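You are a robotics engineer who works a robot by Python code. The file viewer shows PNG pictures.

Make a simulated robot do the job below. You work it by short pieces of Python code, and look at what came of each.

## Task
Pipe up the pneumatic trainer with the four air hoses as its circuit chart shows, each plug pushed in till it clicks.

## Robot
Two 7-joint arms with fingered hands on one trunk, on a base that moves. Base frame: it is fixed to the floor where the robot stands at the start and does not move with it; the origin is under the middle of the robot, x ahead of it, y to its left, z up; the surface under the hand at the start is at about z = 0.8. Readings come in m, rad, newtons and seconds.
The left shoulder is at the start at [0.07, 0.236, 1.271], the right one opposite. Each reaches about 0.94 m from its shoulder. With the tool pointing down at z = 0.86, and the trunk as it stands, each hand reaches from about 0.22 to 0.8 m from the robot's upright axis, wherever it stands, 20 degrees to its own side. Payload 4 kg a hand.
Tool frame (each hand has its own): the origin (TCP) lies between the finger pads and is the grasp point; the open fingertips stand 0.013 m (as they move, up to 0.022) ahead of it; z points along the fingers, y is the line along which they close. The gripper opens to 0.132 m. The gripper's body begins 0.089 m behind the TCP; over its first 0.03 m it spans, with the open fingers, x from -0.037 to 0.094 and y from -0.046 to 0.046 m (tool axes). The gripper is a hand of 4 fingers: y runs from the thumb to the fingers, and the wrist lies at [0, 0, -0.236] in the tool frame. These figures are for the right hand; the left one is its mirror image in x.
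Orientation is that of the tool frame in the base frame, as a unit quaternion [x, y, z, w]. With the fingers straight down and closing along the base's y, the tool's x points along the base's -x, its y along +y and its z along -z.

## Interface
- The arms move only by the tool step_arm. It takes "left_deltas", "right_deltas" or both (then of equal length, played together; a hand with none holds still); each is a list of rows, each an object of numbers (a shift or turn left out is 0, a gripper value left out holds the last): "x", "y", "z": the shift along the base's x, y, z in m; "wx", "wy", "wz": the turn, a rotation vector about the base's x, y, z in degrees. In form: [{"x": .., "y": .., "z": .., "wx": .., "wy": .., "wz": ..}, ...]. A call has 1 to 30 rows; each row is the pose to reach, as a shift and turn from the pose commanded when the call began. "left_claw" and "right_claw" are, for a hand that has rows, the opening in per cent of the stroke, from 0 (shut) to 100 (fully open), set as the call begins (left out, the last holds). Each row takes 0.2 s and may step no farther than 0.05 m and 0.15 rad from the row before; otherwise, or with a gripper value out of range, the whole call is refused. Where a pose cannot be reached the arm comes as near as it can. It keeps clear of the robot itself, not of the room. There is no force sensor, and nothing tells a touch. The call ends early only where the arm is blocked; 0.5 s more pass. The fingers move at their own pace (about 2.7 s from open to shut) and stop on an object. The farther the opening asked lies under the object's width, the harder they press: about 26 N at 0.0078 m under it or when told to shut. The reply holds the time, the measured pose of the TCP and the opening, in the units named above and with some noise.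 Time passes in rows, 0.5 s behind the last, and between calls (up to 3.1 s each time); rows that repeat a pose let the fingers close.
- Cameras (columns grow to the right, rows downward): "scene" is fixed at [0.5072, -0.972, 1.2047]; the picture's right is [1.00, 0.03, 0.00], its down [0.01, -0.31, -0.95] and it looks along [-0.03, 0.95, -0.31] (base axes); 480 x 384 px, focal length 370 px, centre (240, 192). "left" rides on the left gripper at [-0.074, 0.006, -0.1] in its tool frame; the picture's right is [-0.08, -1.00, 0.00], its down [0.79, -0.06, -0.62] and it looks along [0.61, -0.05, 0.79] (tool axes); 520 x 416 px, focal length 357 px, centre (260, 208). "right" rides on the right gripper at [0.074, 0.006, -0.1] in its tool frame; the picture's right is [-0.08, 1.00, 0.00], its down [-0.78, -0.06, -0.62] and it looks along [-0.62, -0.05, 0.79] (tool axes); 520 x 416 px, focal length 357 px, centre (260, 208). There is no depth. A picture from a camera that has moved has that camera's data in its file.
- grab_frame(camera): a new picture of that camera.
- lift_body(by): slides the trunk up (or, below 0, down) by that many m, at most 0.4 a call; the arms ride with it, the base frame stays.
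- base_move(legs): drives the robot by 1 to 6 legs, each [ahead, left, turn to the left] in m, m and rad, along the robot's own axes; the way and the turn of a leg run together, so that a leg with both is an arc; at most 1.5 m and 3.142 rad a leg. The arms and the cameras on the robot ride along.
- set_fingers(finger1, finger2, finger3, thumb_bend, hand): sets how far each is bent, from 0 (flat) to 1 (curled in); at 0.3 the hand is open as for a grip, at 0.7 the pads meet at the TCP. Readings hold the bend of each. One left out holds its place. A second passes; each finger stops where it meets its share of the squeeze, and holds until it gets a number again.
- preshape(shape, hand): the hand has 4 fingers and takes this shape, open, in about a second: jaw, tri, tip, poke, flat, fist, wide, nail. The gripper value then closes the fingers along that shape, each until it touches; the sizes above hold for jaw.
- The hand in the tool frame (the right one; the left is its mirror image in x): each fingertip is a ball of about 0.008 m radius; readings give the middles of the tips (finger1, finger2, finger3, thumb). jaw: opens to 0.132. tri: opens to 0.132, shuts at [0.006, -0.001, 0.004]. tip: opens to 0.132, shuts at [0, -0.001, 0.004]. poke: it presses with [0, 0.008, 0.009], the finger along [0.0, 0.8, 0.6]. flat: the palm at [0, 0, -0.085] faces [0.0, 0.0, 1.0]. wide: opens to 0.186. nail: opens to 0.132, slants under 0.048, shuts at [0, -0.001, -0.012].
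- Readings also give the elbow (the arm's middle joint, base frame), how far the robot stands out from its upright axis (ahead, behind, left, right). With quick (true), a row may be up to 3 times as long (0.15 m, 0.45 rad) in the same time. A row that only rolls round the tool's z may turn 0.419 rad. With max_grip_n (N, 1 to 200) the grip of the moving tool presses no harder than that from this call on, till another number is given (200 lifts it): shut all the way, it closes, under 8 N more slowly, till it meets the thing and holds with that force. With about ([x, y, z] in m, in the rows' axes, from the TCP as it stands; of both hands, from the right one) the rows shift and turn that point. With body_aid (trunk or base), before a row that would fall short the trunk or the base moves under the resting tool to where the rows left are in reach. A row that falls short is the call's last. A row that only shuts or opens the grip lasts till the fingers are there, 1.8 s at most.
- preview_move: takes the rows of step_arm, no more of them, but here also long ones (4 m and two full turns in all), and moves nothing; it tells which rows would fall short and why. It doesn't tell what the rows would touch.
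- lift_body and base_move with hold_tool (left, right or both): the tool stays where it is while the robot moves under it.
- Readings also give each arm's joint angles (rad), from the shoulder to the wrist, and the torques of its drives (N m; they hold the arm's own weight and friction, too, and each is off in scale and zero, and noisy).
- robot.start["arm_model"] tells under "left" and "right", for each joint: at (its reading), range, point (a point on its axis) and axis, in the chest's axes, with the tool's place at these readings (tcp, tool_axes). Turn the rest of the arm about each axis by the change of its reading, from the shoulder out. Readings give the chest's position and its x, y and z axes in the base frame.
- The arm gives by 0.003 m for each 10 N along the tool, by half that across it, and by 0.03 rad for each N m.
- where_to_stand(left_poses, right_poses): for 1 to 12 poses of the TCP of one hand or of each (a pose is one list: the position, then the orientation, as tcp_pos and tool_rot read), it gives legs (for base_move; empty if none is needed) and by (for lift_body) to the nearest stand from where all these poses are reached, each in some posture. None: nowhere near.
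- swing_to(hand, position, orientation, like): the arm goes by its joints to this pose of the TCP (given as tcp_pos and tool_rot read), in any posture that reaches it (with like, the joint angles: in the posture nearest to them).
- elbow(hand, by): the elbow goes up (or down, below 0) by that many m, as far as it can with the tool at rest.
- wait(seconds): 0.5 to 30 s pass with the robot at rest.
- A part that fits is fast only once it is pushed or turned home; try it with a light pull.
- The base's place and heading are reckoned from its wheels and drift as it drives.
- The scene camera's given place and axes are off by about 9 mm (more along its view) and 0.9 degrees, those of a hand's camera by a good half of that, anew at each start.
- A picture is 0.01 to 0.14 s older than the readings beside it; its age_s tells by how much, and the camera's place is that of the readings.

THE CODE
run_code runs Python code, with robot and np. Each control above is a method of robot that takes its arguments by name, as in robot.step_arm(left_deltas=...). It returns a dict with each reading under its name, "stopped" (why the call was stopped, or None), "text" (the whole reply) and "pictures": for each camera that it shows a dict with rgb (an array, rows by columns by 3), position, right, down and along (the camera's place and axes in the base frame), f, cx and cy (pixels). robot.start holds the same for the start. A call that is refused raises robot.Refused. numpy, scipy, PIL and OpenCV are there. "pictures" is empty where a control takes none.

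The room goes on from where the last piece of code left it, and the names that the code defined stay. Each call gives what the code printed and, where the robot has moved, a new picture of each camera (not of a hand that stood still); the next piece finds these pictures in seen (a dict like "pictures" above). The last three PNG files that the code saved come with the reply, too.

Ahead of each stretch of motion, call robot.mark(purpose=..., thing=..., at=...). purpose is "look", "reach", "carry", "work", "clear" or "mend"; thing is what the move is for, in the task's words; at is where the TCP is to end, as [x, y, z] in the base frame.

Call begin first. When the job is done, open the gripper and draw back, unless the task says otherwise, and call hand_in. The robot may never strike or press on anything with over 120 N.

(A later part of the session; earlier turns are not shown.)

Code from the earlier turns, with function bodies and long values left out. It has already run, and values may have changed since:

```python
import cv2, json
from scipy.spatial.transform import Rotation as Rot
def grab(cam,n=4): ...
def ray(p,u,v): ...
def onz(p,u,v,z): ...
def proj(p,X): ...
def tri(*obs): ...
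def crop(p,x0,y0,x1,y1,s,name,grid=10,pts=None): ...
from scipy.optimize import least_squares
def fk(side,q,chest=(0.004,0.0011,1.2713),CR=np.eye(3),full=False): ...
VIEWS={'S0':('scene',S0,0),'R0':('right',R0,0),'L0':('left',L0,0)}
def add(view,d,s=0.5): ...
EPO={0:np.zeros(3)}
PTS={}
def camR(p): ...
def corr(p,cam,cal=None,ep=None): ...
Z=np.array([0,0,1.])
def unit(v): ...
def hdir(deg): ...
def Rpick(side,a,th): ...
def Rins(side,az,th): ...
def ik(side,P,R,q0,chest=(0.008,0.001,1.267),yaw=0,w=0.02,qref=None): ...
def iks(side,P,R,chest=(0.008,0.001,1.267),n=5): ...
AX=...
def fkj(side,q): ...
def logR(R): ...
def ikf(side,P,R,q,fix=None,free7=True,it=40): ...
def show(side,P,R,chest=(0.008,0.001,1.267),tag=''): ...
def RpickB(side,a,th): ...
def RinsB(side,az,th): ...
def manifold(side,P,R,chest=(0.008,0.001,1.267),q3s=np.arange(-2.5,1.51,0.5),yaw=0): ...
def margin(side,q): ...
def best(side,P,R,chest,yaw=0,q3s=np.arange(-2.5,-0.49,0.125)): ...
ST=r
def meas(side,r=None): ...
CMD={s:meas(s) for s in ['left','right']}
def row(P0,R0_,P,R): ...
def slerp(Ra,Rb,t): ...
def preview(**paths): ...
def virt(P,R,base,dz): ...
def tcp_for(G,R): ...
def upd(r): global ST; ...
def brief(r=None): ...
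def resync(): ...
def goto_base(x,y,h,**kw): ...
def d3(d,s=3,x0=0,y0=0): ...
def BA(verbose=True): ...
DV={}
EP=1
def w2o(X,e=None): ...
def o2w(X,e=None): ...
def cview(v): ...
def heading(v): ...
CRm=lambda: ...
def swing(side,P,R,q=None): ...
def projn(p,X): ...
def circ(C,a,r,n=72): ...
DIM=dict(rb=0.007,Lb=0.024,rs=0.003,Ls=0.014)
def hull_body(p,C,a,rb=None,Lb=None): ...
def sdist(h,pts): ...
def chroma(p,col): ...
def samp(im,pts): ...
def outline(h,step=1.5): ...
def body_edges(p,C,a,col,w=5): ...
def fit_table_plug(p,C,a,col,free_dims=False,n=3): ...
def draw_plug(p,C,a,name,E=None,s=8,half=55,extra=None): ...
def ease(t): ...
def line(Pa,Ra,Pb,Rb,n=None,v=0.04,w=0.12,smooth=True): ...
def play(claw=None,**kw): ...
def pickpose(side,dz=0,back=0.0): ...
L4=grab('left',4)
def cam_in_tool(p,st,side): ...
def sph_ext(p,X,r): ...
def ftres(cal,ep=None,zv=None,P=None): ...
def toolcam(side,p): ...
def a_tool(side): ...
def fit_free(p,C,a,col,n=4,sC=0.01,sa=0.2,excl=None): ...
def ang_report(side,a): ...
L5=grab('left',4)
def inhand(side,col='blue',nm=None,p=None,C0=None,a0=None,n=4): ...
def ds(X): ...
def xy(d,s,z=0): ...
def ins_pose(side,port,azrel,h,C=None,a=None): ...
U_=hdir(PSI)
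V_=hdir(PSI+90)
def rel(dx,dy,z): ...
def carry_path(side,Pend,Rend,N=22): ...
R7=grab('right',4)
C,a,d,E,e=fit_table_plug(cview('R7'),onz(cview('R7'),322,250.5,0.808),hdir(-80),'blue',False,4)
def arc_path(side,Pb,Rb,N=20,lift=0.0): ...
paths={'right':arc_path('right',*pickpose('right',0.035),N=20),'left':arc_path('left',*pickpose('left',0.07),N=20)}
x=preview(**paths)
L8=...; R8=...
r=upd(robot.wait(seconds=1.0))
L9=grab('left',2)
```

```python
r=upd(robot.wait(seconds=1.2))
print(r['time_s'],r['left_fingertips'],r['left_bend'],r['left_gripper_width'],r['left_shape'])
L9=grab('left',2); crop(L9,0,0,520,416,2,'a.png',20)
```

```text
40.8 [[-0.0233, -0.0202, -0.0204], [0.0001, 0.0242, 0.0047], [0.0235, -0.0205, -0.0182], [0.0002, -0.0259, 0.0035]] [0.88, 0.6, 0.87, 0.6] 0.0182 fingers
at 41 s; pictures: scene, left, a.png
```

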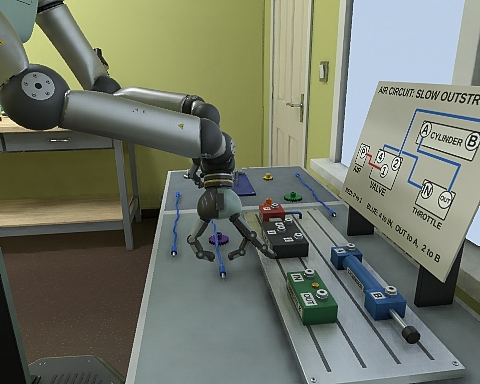

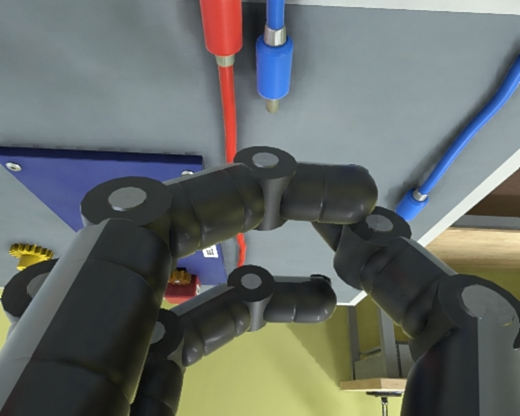

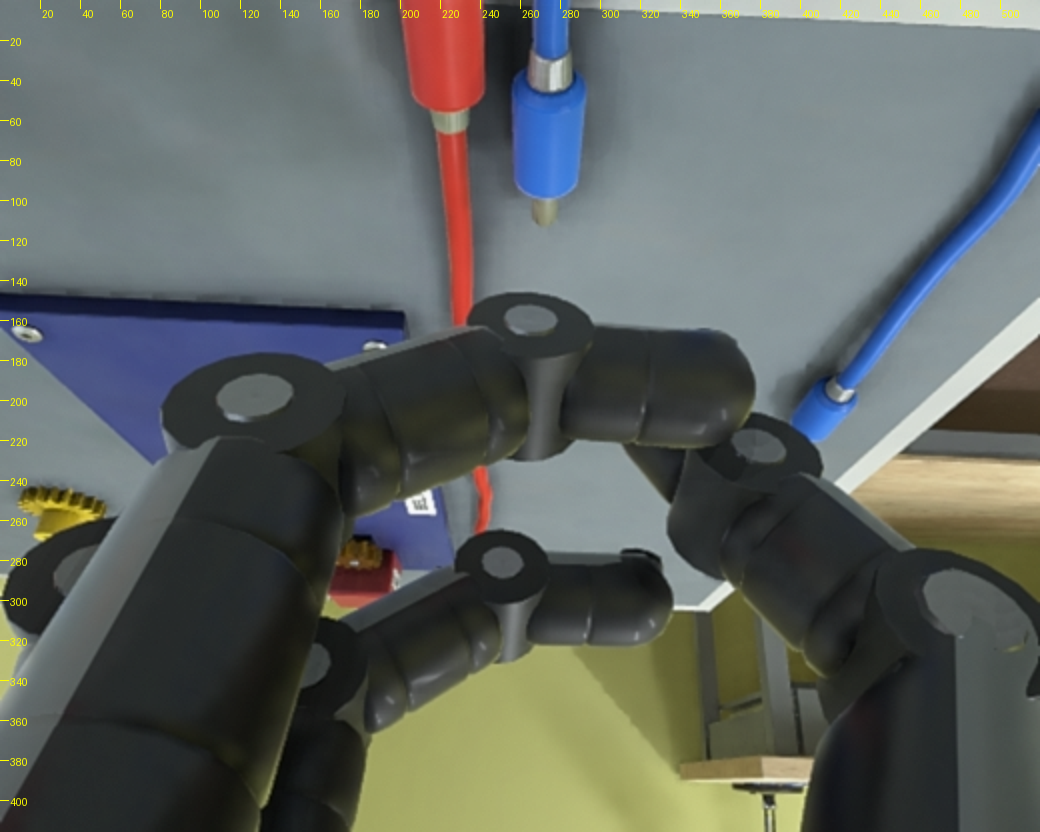

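```python
r=upd(robot.wait(seconds=1.3))
print(r['time_s'],r['left_fingertips'],r['left_bend'],r['left_gripper_width'],r['left_shape'])
L9=grab('left',2); crop(L9,0,0,520,416,2,'a.png',20)
```

```text
42.1 [[-0.023, -0.0223, -0.0402], [0.0001, 0.0242, 0.0047], [0.0236, -0.0229, -0.0396], [-0.0002, -0.0229, 0.0012]] [0.98, 0.6, 0.97, 0.39] 0.0326 fingers
at 42 s; pictures: scene, left, a.png
```

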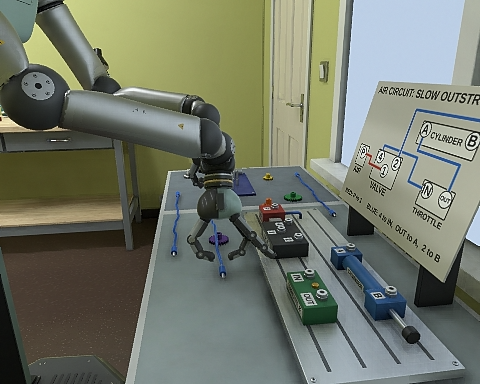

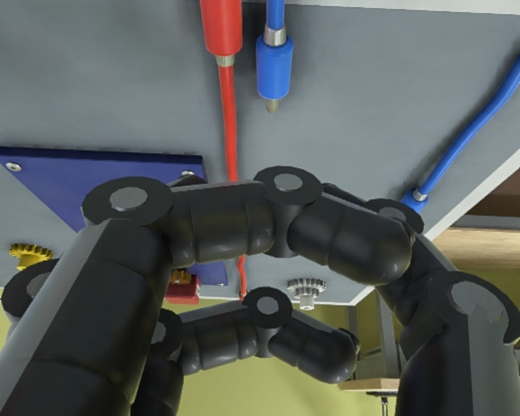

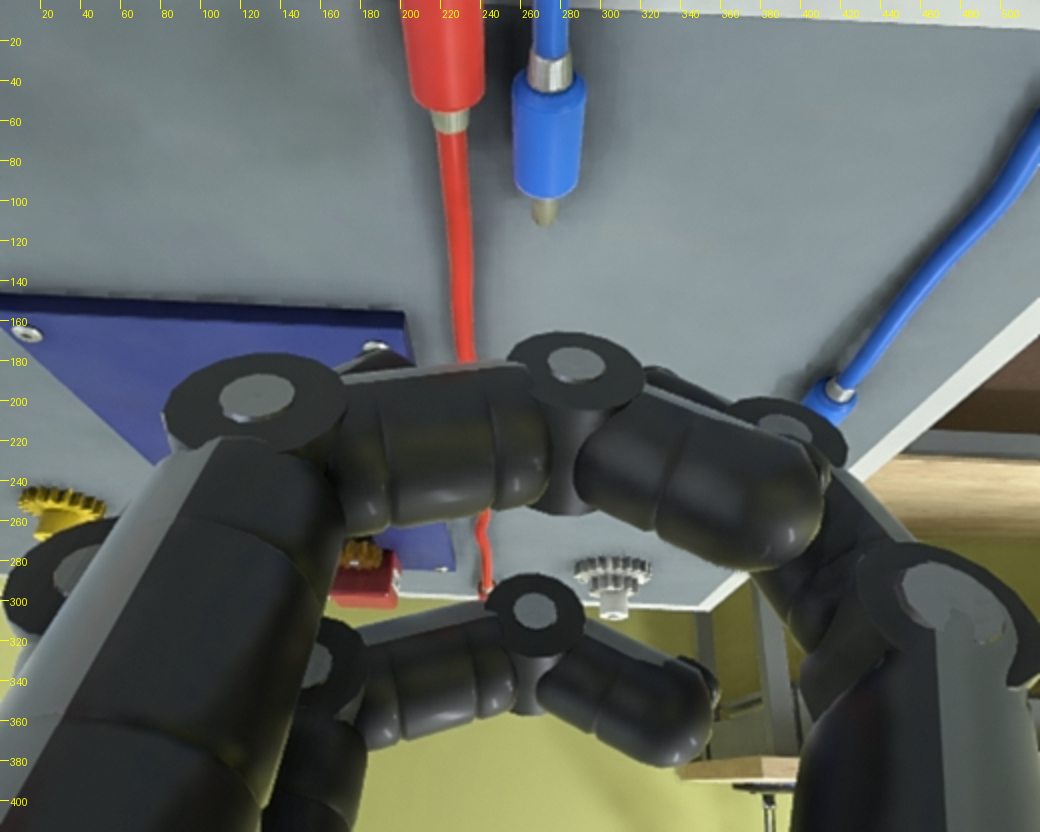

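```python
VIEWS['R8']=('right',R8,1);VIEWS['L8']=('left',L8,1)
C,a,d,E,e=fit_table_plug(cview('R8'),PTS['b2n'],AX['b2n'],'blue',False,4); print(C,ds(C),heading(a),e); PTS['b2n']=C;AX['b2n']=a
C,a,d,E,e=fit_table_plug(cview('L8'),onz(cview('L8'),274.5,67,0.808),AX['b2f'],'blue',False,4); print(C,ds(C),heading(a),e); PTS['b2f']=C;AX['b2f']=a
print('board edge',ds(onz(cview('R8'),354,305,0.801)),ds(onz(cview('R8'),520,45,0.801)))
r=upd(robot.preshape(shape='tip',hand='left')); r=upd(robot.preshape(shape='tip',hand='right'))
print(r['left_fingertips'],r['right_fingertips'],r['left_bend'],r['right_bend'])
```

```text
[ 0.4436 -0.3014  0.808 ] [ 0.3901 -0.3679  0.808 ] -80.38457206078685 0.25863116180870804
[0.3709 0.109  0.808 ] [0.3835 0.0488 0.808 ] 100.949113274376 0.16947491844447882
board edge [ 0.4858 -0.747   0.801 ] [ 0.4759 -0.3462  0.801 ]
[[-0.0234, 0.1019, -0.0117], [-0.0002, 0.0739, 0.0055], [0.0231, 0.1006, -0.0094], [0.0004, -0.0758, 0.0044]] [[0.0232, 0.0978, -0.0083], [0.0002, 0.0728, 0.0065], [-0.023, 0.1004, -0.0092], [0.0003, -0.0723, 0.005]] [0.0, 0.3, 0.02, 0.3] [0.06, 0.31, 0.03, 0.31]
at 44 s; pictures: scene, right, left
```

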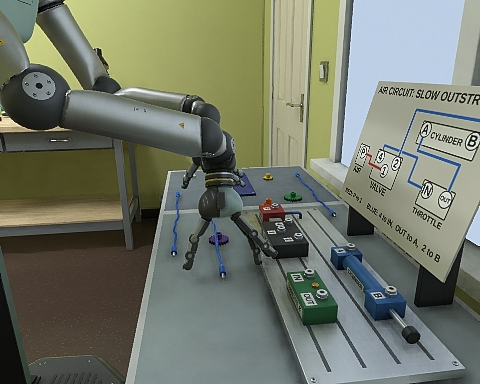

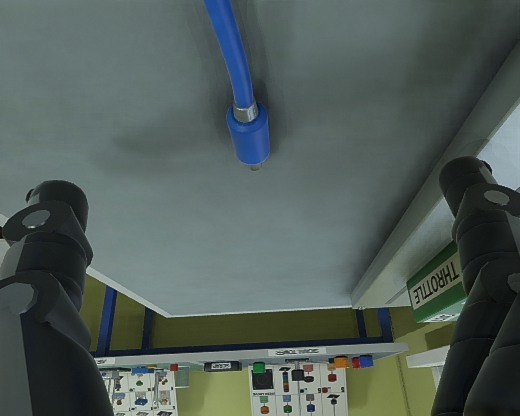

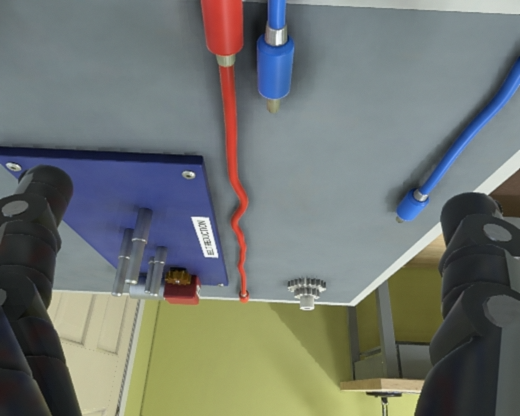

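```python
GT=np.array([0,-0.001,0.004])
PTS['b2n']=xy(0.358,-0.368,0.808); AX['b2n']=hdir(-83.5)
P,R=pickpose('right',0.0088,0.001)
robot.mark(purpose='mend',thing='blue hose, right plug',at=P.tolist())
r=play(claw={'right':68},right=line(*CMD['right'],P,R,n=5))
r=play(claw={'right':25},right=[(P,R)]*5); brief(); print(r['right_fingertips'])
def look_table(side,k,col='blue',nm=None,uv=None,n=3):
    p=grab(side,n); q=corr(p,side,None,EPO[EP])
    if uv is None:
        m=(chroma(p,col)>55).astype(np.uint8); dt=cv2.distanceTransform(m,cv2.DIST_L2,5)
        pr=proj(q,PTS[k]); yy,xx=np.mgrid[:m.shape[0],:m.shape[1]]; sc=dt-0.05*np.hypot(xx-pr[0],yy-pr[1])
        v,u=np.unravel_index(sc.argmax(),sc.shape); uv=(u,v+4)
    C,a,d,E,e=fit_table_plug(q,onz(q,*uv,0.808),AX[k],col,False,4)
    print(k,C,'ds',ds(C),'head %.1f res %.2f n %d'%(heading(a),e,len(E)))
    if nm: draw_plug(q,C,a,nm,E,s=6,half=80)
    return C,a,p
C,a,p=look_table('right','b2n',nm='a.png')
C2,a2,p2=look_table('left','b2f',nm='b.png')
```

```text
t 48.1 base [-0.1199, -0.1556, 0.106] trunk [-0.934, 0.006]
left [0.3736 0.1165 0.8695] err mm [ 0.1 -0.1  0.6] deg [-0.04 -0.29  0.26] w 0.1318 q [ 0.36  0.17 -0.45  1.27 -0.76 -1.74  1.12] elb [0.07 0.15 1.14]
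right [ 0.4116 -0.3033  0.8204] err mm [-0.5  0.3 -0. ] deg [-0.21  0.21 -0.14] w 0.0327 q [ 0.44  0.17 -0.63  1.08 -0.74 -1.57  1.23] elb [ 0.15 -0.4   1.15]
[[0.0231, 0.0985, -0.0092], [0.0, 0.0242, 0.005], [-0.0225, 0.0988, -0.0087], [0.0006, -0.0266, 0.003]]
b2n [ 0.4214 -0.3158  0.808 ] ds [ 0.366  -0.3786  0.808 ] head -89.7 res 0.59 n 41
b2f [0.3711 0.1089 0.808 ] ds [0.3837 0.0486 0.808 ] head 104.1 res 0.05 n 101
at 49 s; pictures: scene, right, a.png, b.png
```

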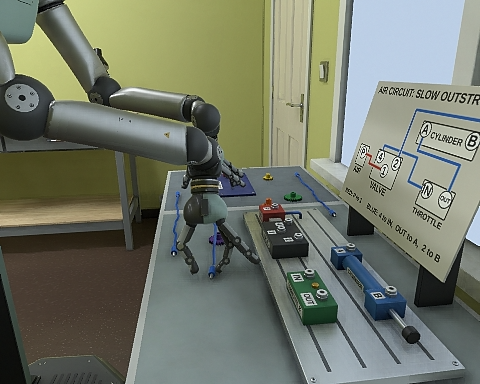

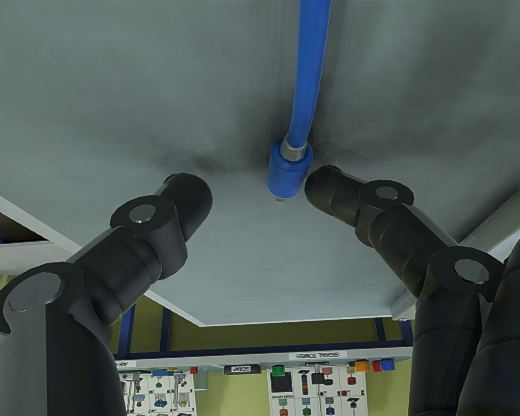

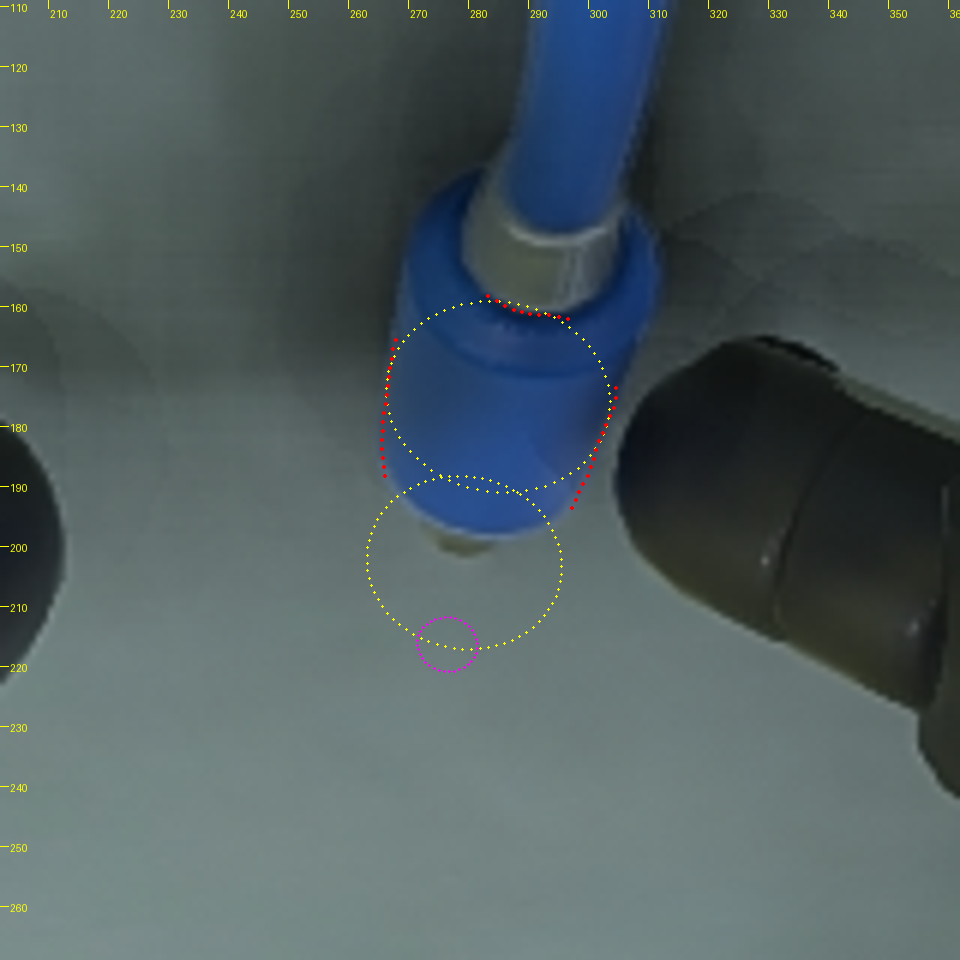

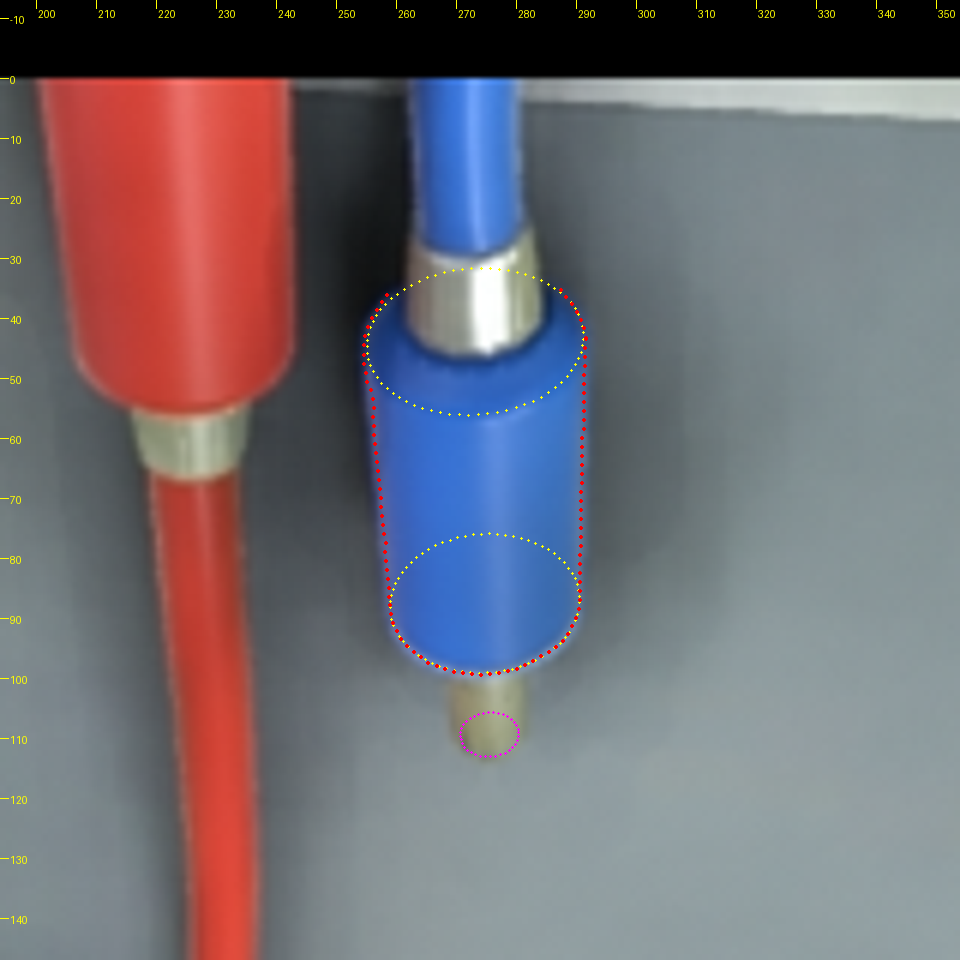

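```python
def look_table(side,k,col='blue',nm=None,uv=None,n=3,p=None):
    p=grab(side,n) if p is None else p; q=corr(p,side,None,EPO[EP])
    if uv is None:
        m=(chroma(p,col)>55).astype(np.uint8); dt=cv2.distanceTransform(m,cv2.DIST_L2,5)
        pr=proj(q,PTS[k]); yy,xx=np.mgrid[:m.shape[0],:m.shape[1]]; sc=dt-0.05*np.hypot(xx-pr[0],yy-pr[1])
        v,u=np.unravel_index(sc.argmax(),sc.shape); uv=(u,v)
    b=None
    for dv in [-14,-7,0,7]:
        try: C,a,d,E,e=fit_table_plug(q,onz(q,uv[0],uv[1]+dv,0.808),AX[k],col,False,4)
        except Exception as ex: continue
        sc=(np.abs(sdist(hull_body(q,C,a),E))<0.5).sum()
        if b is None or sc>b[0]: b=(sc,C,a,E,e)
    sc,C,a,E,e=b
    print(k,C,'ds',ds(C),'head %.1f res %.2f n %d/%d'%(heading(a),e,sc,len(E)))
    if nm: draw_plug(q,C,a,nm,E,s=6,half=80)
    return C,a,p
C,a,p=look_table('right','b2n',nm='a.png',p=p)
Ct,at,E,e=fit_free(toolcam('right',p),meas('right')[1].T@(w2o(C)-meas('right')[0]),meas('right')[1].T@a,'blue'); print(Ct,ang_report('right',at),e, (Ct-GT)@(CMD['right'][1].T@Z))
```

```text
b2n [ 0.4215 -0.2995  0.808 ] ds [ 0.3686 -0.3626  0.808 ] head -91.5 res 0.22 n 73/89
[0.007  0.0094 0.0084] lean 30.6 side -6.5 0.10211124210195521 -0.006978158378847784
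at 49 s; pictures: a.png
```

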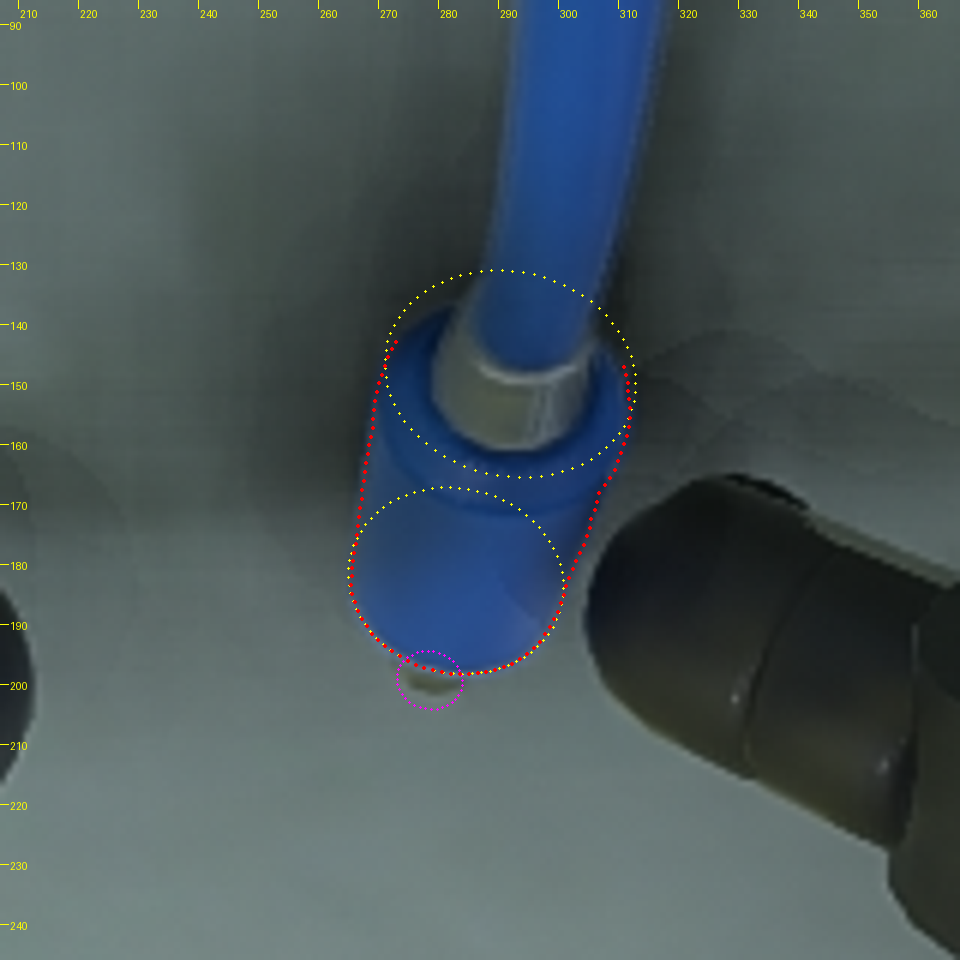

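```python
Cw=o2w(CMD['right'][0]+CMD['right'][1]@Ct); print(Cw,ds(Cw))
AX['b2n']=hdir(-91); PTS['b2n']=np.array([Cw[0]-0.0095,Cw[1],0.808])
P,R=pickpose('right',0.0015,0.001); print(P-CMD['right'][0])
r=play(right=line(*CMD['right'],P,R,n=4))
r=play(claw={'right':0},right=[(P,R)],max_grip_n=6); brief(); print(r['right_fingertips'],r['right_bend'])
IHr=inhand('right',nm='a.png')
```

```text
[ 0.4216 -0.2999  0.8098] [ 0.3686 -0.363   0.8098]
[ 0.0006  0.0065 -0.0073]
t 50.5 base [-0.1199, -0.1556, 0.106] trunk [-0.934, 0.006]
left [0.3717 0.1166 0.8697] err mm [-1.8  0.   0.8] deg [-0.04 -0.29  0.26] w 0.1318 q [ 0.36  0.17 -0.45  1.27 -0.76 -1.74  1.12] elb [0.07 0.15 1.14]
right [ 0.4118 -0.2974  0.8154] err mm [-0.9 -0.3  2.3] deg [ 0.    0.55 -0.19] w 0.0226 q [ 0.46  0.12 -0.6   0.99 -0.68 -1.58  1.26] elb [ 0.15 -0.39  1.16]
[[0.0231, 0.0985, -0.0092], [-0.0004, 0.0179, 0.0052], [-0.0225, 0.0987, -0.0094], [-0.0007, -0.0229, 0.0046]] [0.04, 0.64, 0.04, 0.62]
right C [ 0.009  -0.0012 -0.0002] lean -22.0 side -2.3 res 0.22 23
at 51 s; pictures: scene, right, a.png
```

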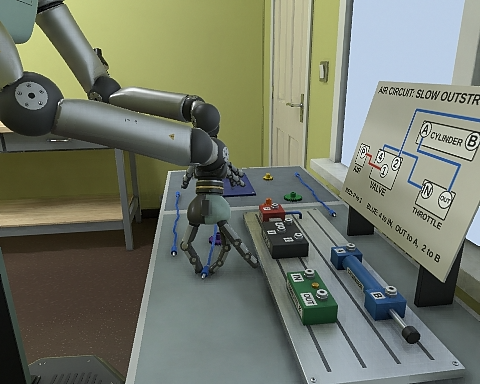

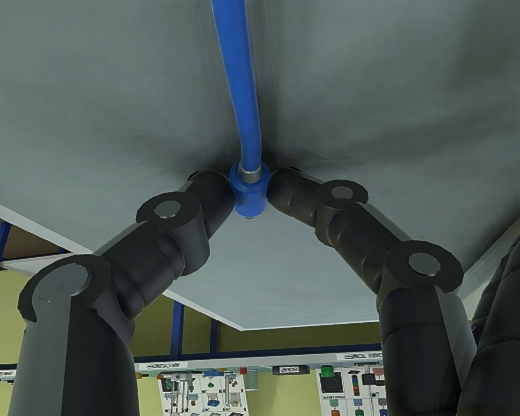

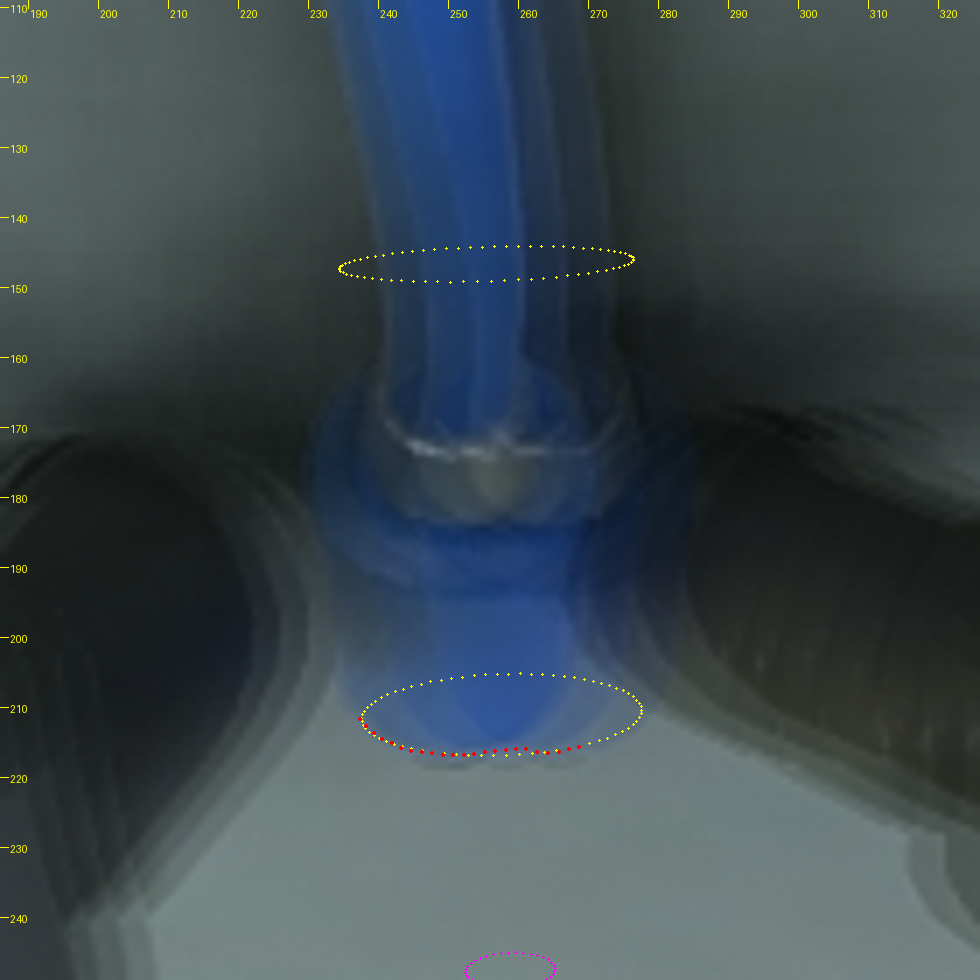

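```python
def arcs_only(p,C,a):
    c0=proj(p,C-a*DIM['Lb']/2); c1=proj(p,C+a*DIM['Lb']/2); L=np.linalg.norm(c1-c0); d=(c1-c0)/L; n=np.array([-d[1],d[0]])
    def ex(E):
        t=(E-c0)@d; w=np.abs((E-c0)@n)
        return ((t<3)&(w>14))|(t>L+6)
    return ex
def fit_hand(p,C,a,col,n=5,sC=0.004,sa=0.15):
    C0=np.array(C,float);a0=unit(a); e1=unit(np.cross(a0,[0,1,0.01]));e2=np.cross(a0,e1)
    mk=lambda x:(C0+x[:3],unit(a0+x[3]*e1+x[4]*e2)); x=np.zeros(5)
    for it in range(n):
        E=body_edges(p,*mk(x),col,w=[9,6,4,3,3,3][it]); E=E[arcs_only(p,*mk(x))(E)]
        f=lambda x:np.r_[sdist(hull_body(p,*mk(x)),E),x[:3]/sC*0.15,x[3:]/sa*0.15]
        s=least_squares(f,x,x_scale=[.001,.001,.001,.02,.02],loss='cauchy',f_scale=0.4 if it>1 else 2); x=s.x
    return (*mk(x),E,np.median(np.abs(s.fun[:-5])))
def inhand(side,col='blue',nm=None,p=None,C0=None,a0=None,n=3):
    p=grab(side,n) if p is None else p
    q=toolcam(side,p); C0=np.array([0,-0.004,0.007]) if C0 is None else C0
    C,a,E,e=fit_hand(q,C0,a_tool(side) if a0 is None else a0,col)
    print(side,'C',C,ang_report(side,a),'res %.2f'%e,len(E),'px',proj(q,C).round(1),'tip px',proj(q,C+a*(DIM['Lb']/2+DIM['Ls'])).round(1))
    if nm: draw_plug(q,C,a,nm,E,s=7,half=60)
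    return C,a,p
IHr=inhand('right',nm='a.png')
P,R=CMD['right']
robot.mark(purpose='carry',thing='blue hose, right plug',at=(P+0.016*Z).tolist())
r=play(right=[(P+0.006*Z,R),(P+0.012*Z,R),(P+0.016*Z,R)]); brief(); print(r['right_fingertips'],r['right_bend'])
try: IHr=inhand('right',nm='b.png')
except Exception as e: print(e)
```

```text
right C [ 0.0007 -0.0043  0.0063] lean 30.2 side -5.0 res 0.05 52 px [249.8 189.2] tip px [249.5 213.2]
t 52.3 base [-0.1199, -0.1556, 0.106] trunk [-0.934, 0.006]
left [0.3739 0.1159 0.869 ] err mm [ 0.4 -0.7  0.1] deg [-0.04 -0.29  0.26] w 0.1318 q [ 0.36  0.17 -0.45  1.27 -0.76 -1.74  1.12] elb [0.07 0.15 1.14]
right [ 0.4117 -0.2977  0.8282] err mm [-1.  -0.6 -0.9] deg [ 0.17  0.21 -0.2 ] w 0.0094 q [ 0.44  0.13 -0.55  1.06 -0.7  -1.63  1.26] elb [ 0.14 -0.39  1.15]
[[0.0235, 0.0923, -0.0033], [-0.0005, 0.0103, 0.0053], [-0.0236, 0.0931, -0.0047], [-0.0005, -0.017, 0.0043]] [0.11, 0.69, 0.1, 0.65]
right C [-0.0002 -0.0042  0.0069] lean 26.6 side -3.7 res 0.05 50 px [250.3 190.3] tip px [251.4 217.2]
at 53 s; pictures: scene, right, a.png, b.png
```

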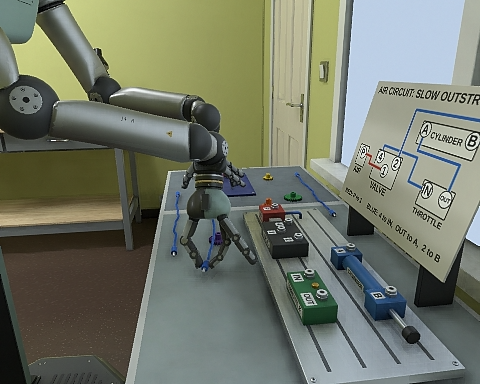

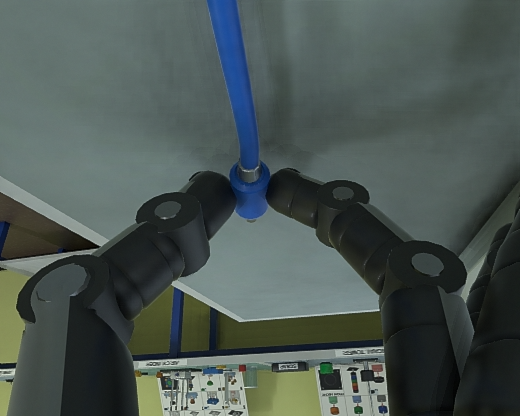

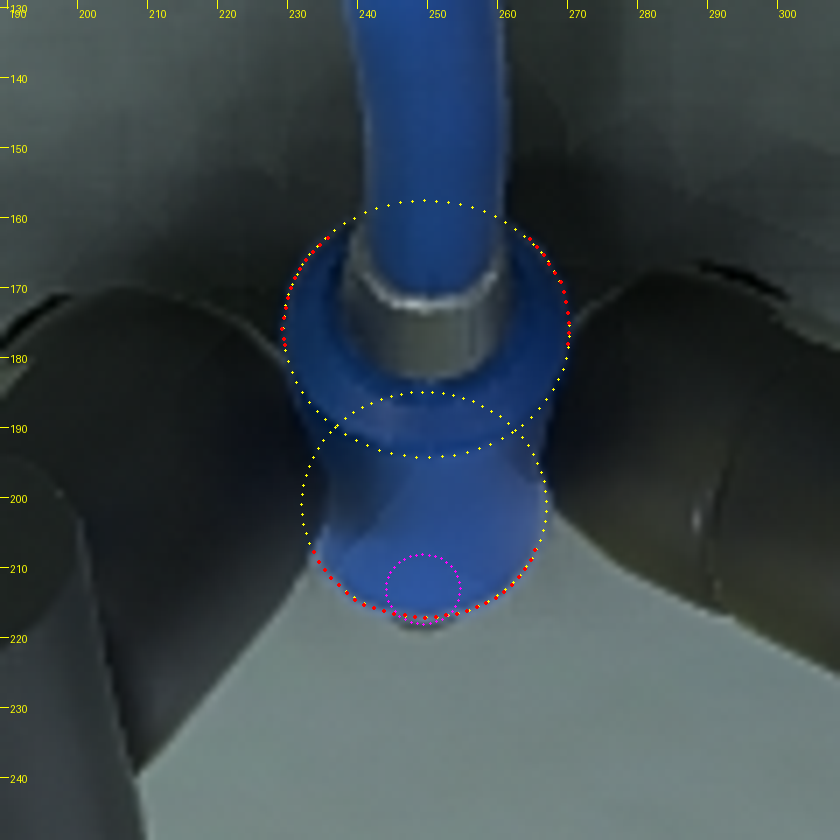

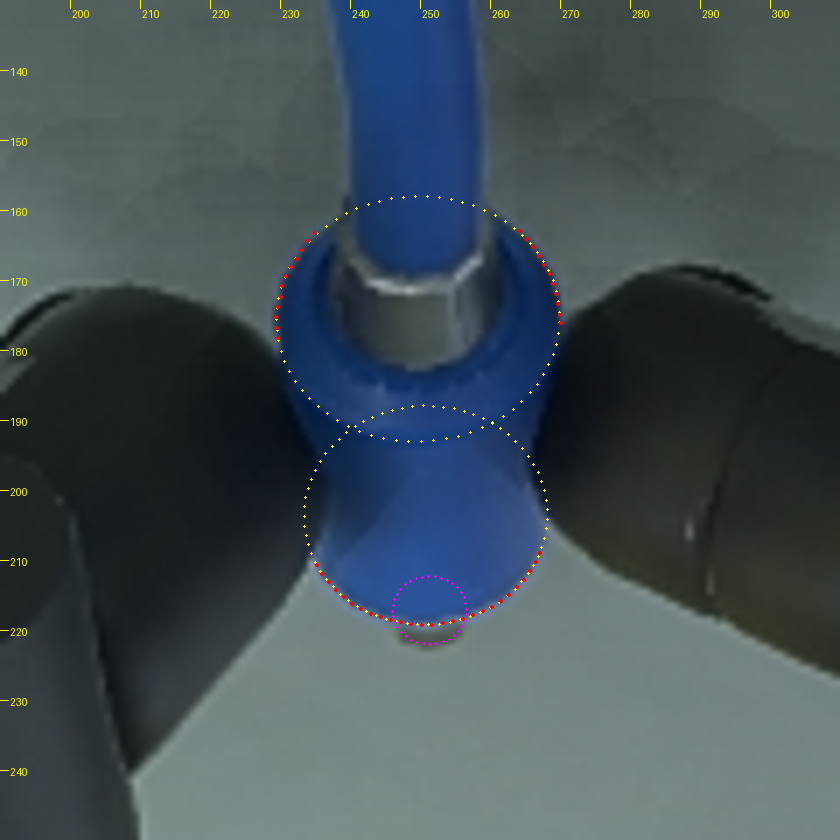

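```python
P,R=CMD['right']; Pn=P-0.012*U_-0.058*V_+0.03*Z
Rn=Rot.from_rotvec(Z*np.radians(5)).as_matrix()@R
PTS['b2f']=xy(0.378,-0.012,0.808); AX['b2f']=hdir(96)
pl=line(*CMD['left'],*pickpose('left',0.045,0.0),n=10); pr=line(P,R,Pn,Rn,n=8)
x=preview(left=pl,right=pr+[pr[-1]]*2); print(x['text'])
robot.mark(purpose='carry',thing='blue hose, right plug',at=Pn.tolist())
r=play(claw={'left':25},left=pl,right=pr,max_grip_n=6); brief(); print(r['right_fingertips'],r['right_bend'])
try: IHr=inhand('right',nm='a.png')
except Exception as e: print(e)
C2,a2,p2=look_table('left','b2f',nm='b.png')
```

```text
every row is in reach
left fingertips at the last pose, as now bent (base frame): [[0.481, 0.031, 0.858], [0.45, 0.056, 0.852], [0.476, 0.073, 0.876], [0.301, 0.04, 0.853]]
right fingertips at the last pose, as now bent (base frame): [[0.502, -0.327, 0.854], [0.42, -0.358, 0.855], [0.505, -0.369, 0.873], [0.393, -0.359, 0.855]]
t 55.1 base [-0.1199, -0.1556, 0.106] trunk [-0.934, 0.006]
left [0.3767 0.045  0.8563] err mm [ 0.3 -1.8 -0.3] deg [-0.04 -0.29  0.26] w 0.0315 q [ 0.42  0.08 -0.59  1.16 -0.67 -1.72  1.18] elb [0.09 0.11 1.15]
right [ 0.4105 -0.3578  0.858 ] err mm [ 0.5 -1.5 -1.1] deg [ 0.07  0.1  -0.11] w 0.0093 q [ 0.33  0.21 -0.38  1.28 -0.88 -1.71  1.2 ] elb [ 0.12 -0.43  1.14]
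[[0.0233, 0.0939, -0.0045], [-0.0005, 0.0103, 0.0053], [-0.0231, 0.0936, -0.0041], [-0.0005, -0.017, 0.0043]] [0.09, 0.69, 0.1, 0.65]
right C [-0.0006 -0.0041  0.0073] lean 23.2 side -3.4 res 0.05 50 px [250.5 190.5] tip px [251.9 220.3]
b2f [0.3858 0.0513 0.808 ] ds [ 0.389  -0.0106  0.808 ] head 94.8 res 0.09 n 86/93
at 55 s; pictures: scene, right, left, a.png, b.png
```

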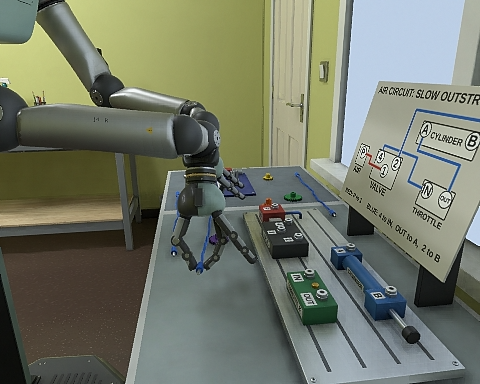

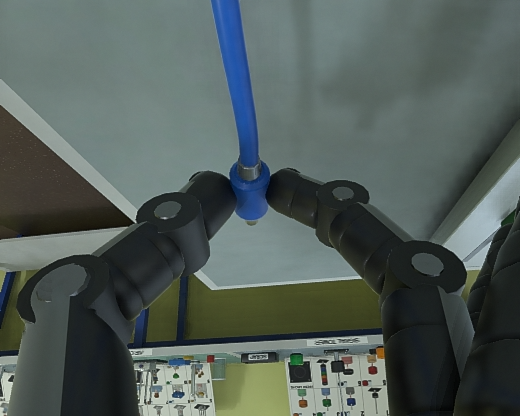

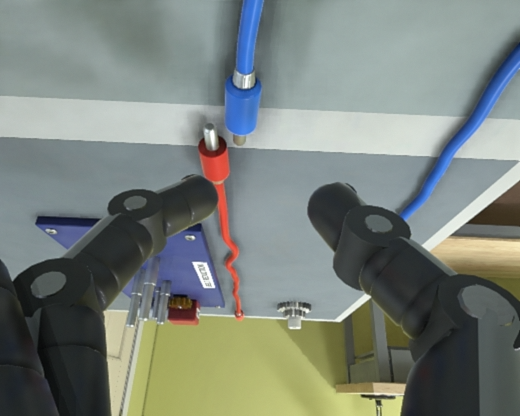

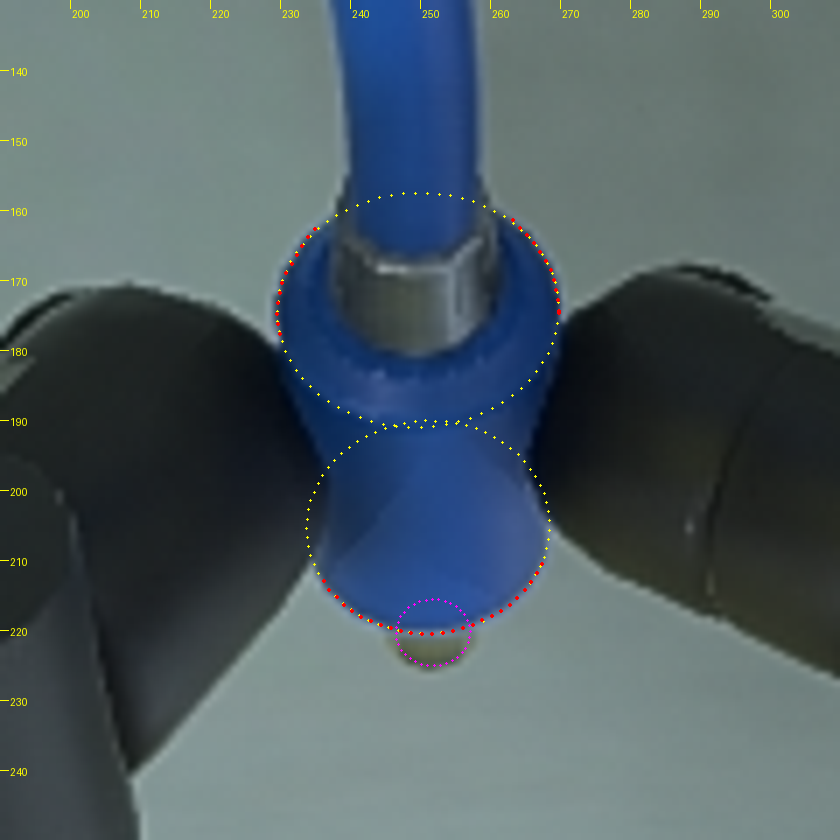

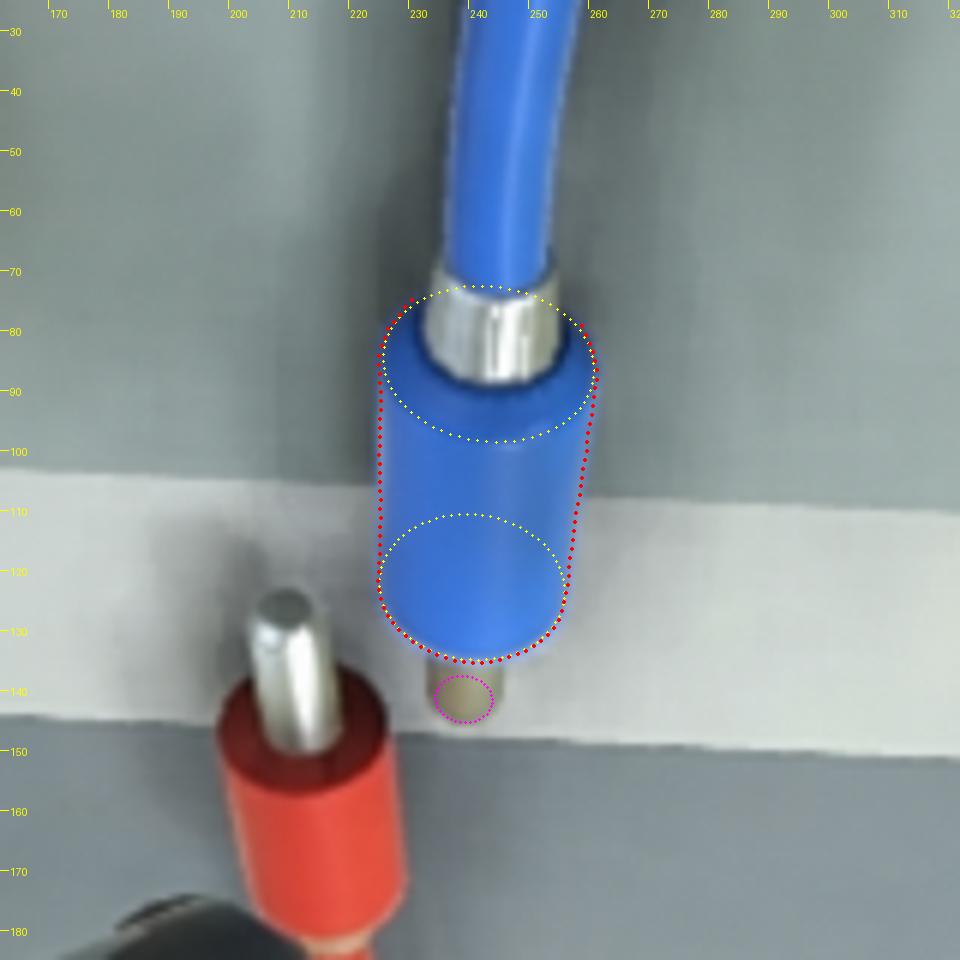

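```python
PTS['b2f']=C2; AX['b2f']=hdir(96)
GT=np.array([0,-0.003,0.004])
P,R=pickpose('left',0.0015,0.0015)
robot.mark(purpose='reach',thing='blue hose, left plug',at=P.tolist())
r=play(left=line(*CMD['left'],P,R,n=6)); brief()
p=grab('left',3); Ct,at,E,e=fit_free(toolcam('left',p),GT+0.002*a_tool('left'),a_tool('left'),'blue')
up=R.T@Z; print(Ct,ang_report('left',at),e,'tips above',(GT-Ct)@up,'along',(GT-Ct)@at); draw_plug(toolcam('left',p),Ct,at,'b.png',E,s=6,half=80)
IHr=inhand('right')
```

```text
t 57.1 base [-0.1199, -0.1556, 0.106] trunk [-0.934, 0.006]
left [0.3903 0.048  0.8147] err mm [ 1.1 -0.7  1.6] deg [ 0.11  0.12 -0.07] w 0.0327 q [ 0.52  0.06 -0.73  0.92 -0.59 -1.54  1.17] elb [0.12 0.11 1.16]
right [ 0.41   -0.3581  0.858 ] err mm [-0.  -1.8 -1.1] deg [ 0.07  0.1  -0.11] w 0.0093 q [ 0.33  0.21 -0.38  1.28 -0.88 -1.71  1.2 ] elb [ 0.12 -0.43  1.14]
[-0.0014 -0.0037  0.006 ] lean 11.6 side 5.1 0.26649026943113086 tips above 0.002373282556087656 along 0.0009953987961986957
right C [-0.0007 -0.0042  0.0073] lean 22.6 side -3.3 res 0.04 48 px [250.5 190.6] tip px [252.  220.9]
at 57 s; pictures: scene, left, b.png
```

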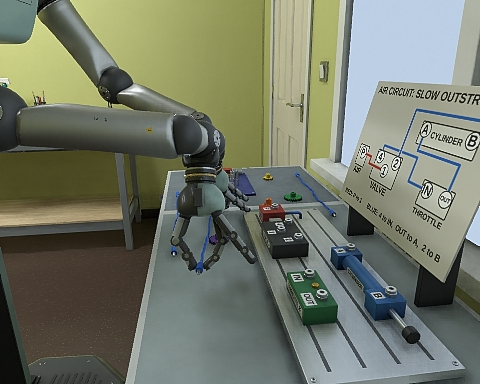

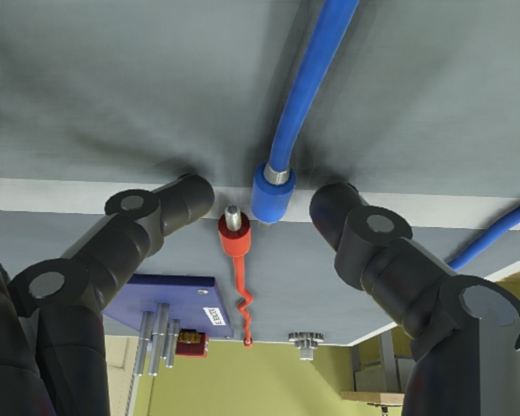

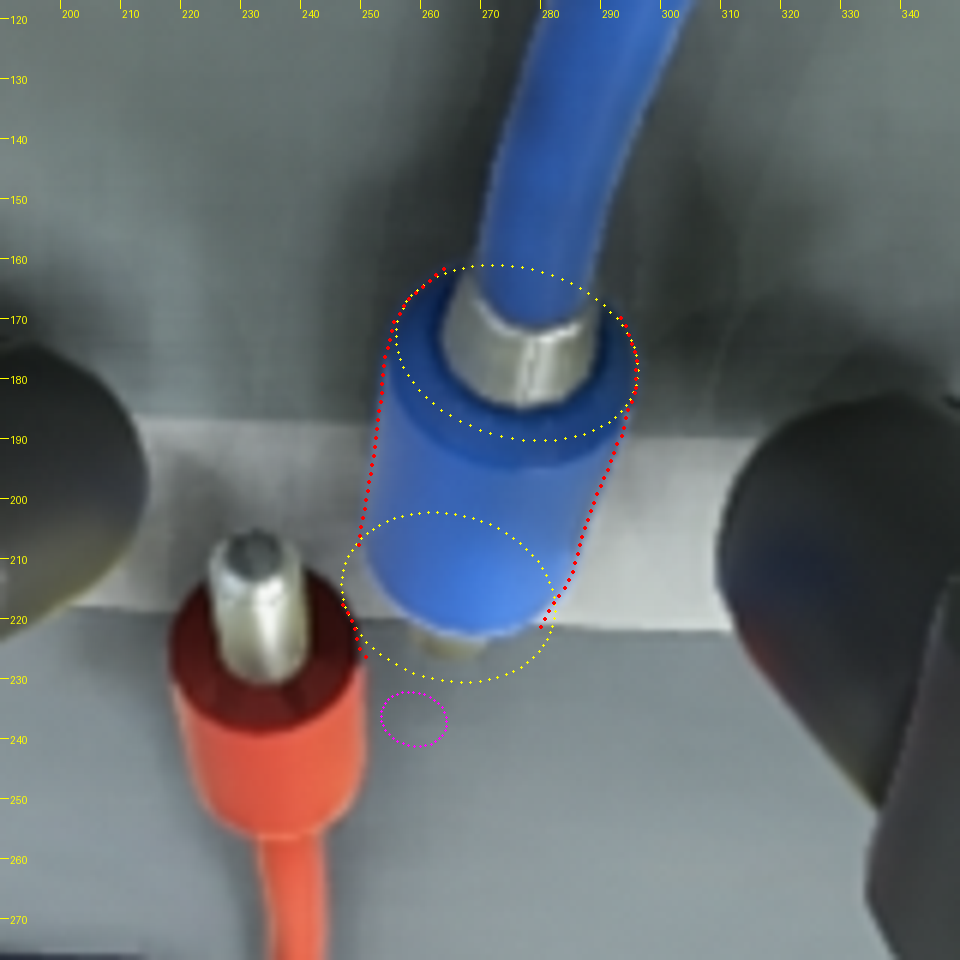

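```python
def chroma(p,col):
    im=p['rgb'].astype(float); R_,G_,B_=im[...,0],im[...,1],im[...,2]
    return np.clip((B_-R_) if col=='blue' else (R_-(G_+B_)/2),0,None)
Ct,at,E,e=fit_free(toolcam('left',p),GT+0.002*a_tool('left'),a_tool('left'),'blue')
print(Ct,ang_report('left',at),e,'tips above',(GT-Ct)@up,'along',(GT-Ct)@at); draw_plug(toolcam('left',p),Ct,at,'b.png',E,s=6,half=80)
print(ST['left_fingertips'])
for pp,nm in [(L4,'L4'),(L5,'L5'),(p,'now')]:
    q=corr(pp,'left',None,EPO[1]); print(nm,q['position'])
```

```text
[-0.0025 -0.0041  0.0068] lean 26.0 side 0.9 0.047325488566855256 tips above 0.0036259981792917187 along 0.00103035538555236
[[-0.023, 0.1014, -0.0102], [-0.0005, 0.0236, 0.0052], [0.0226, 0.1002, -0.0102], [0.0001, -0.0274, 0.0037]]
L4 [ 0.351  -0.0019  0.8919]
L5 [ 0.3495 -0.001   0.8707]
now [ 0.4067 -0.0595  0.87  ]
at 57 s; pictures: b.png
```

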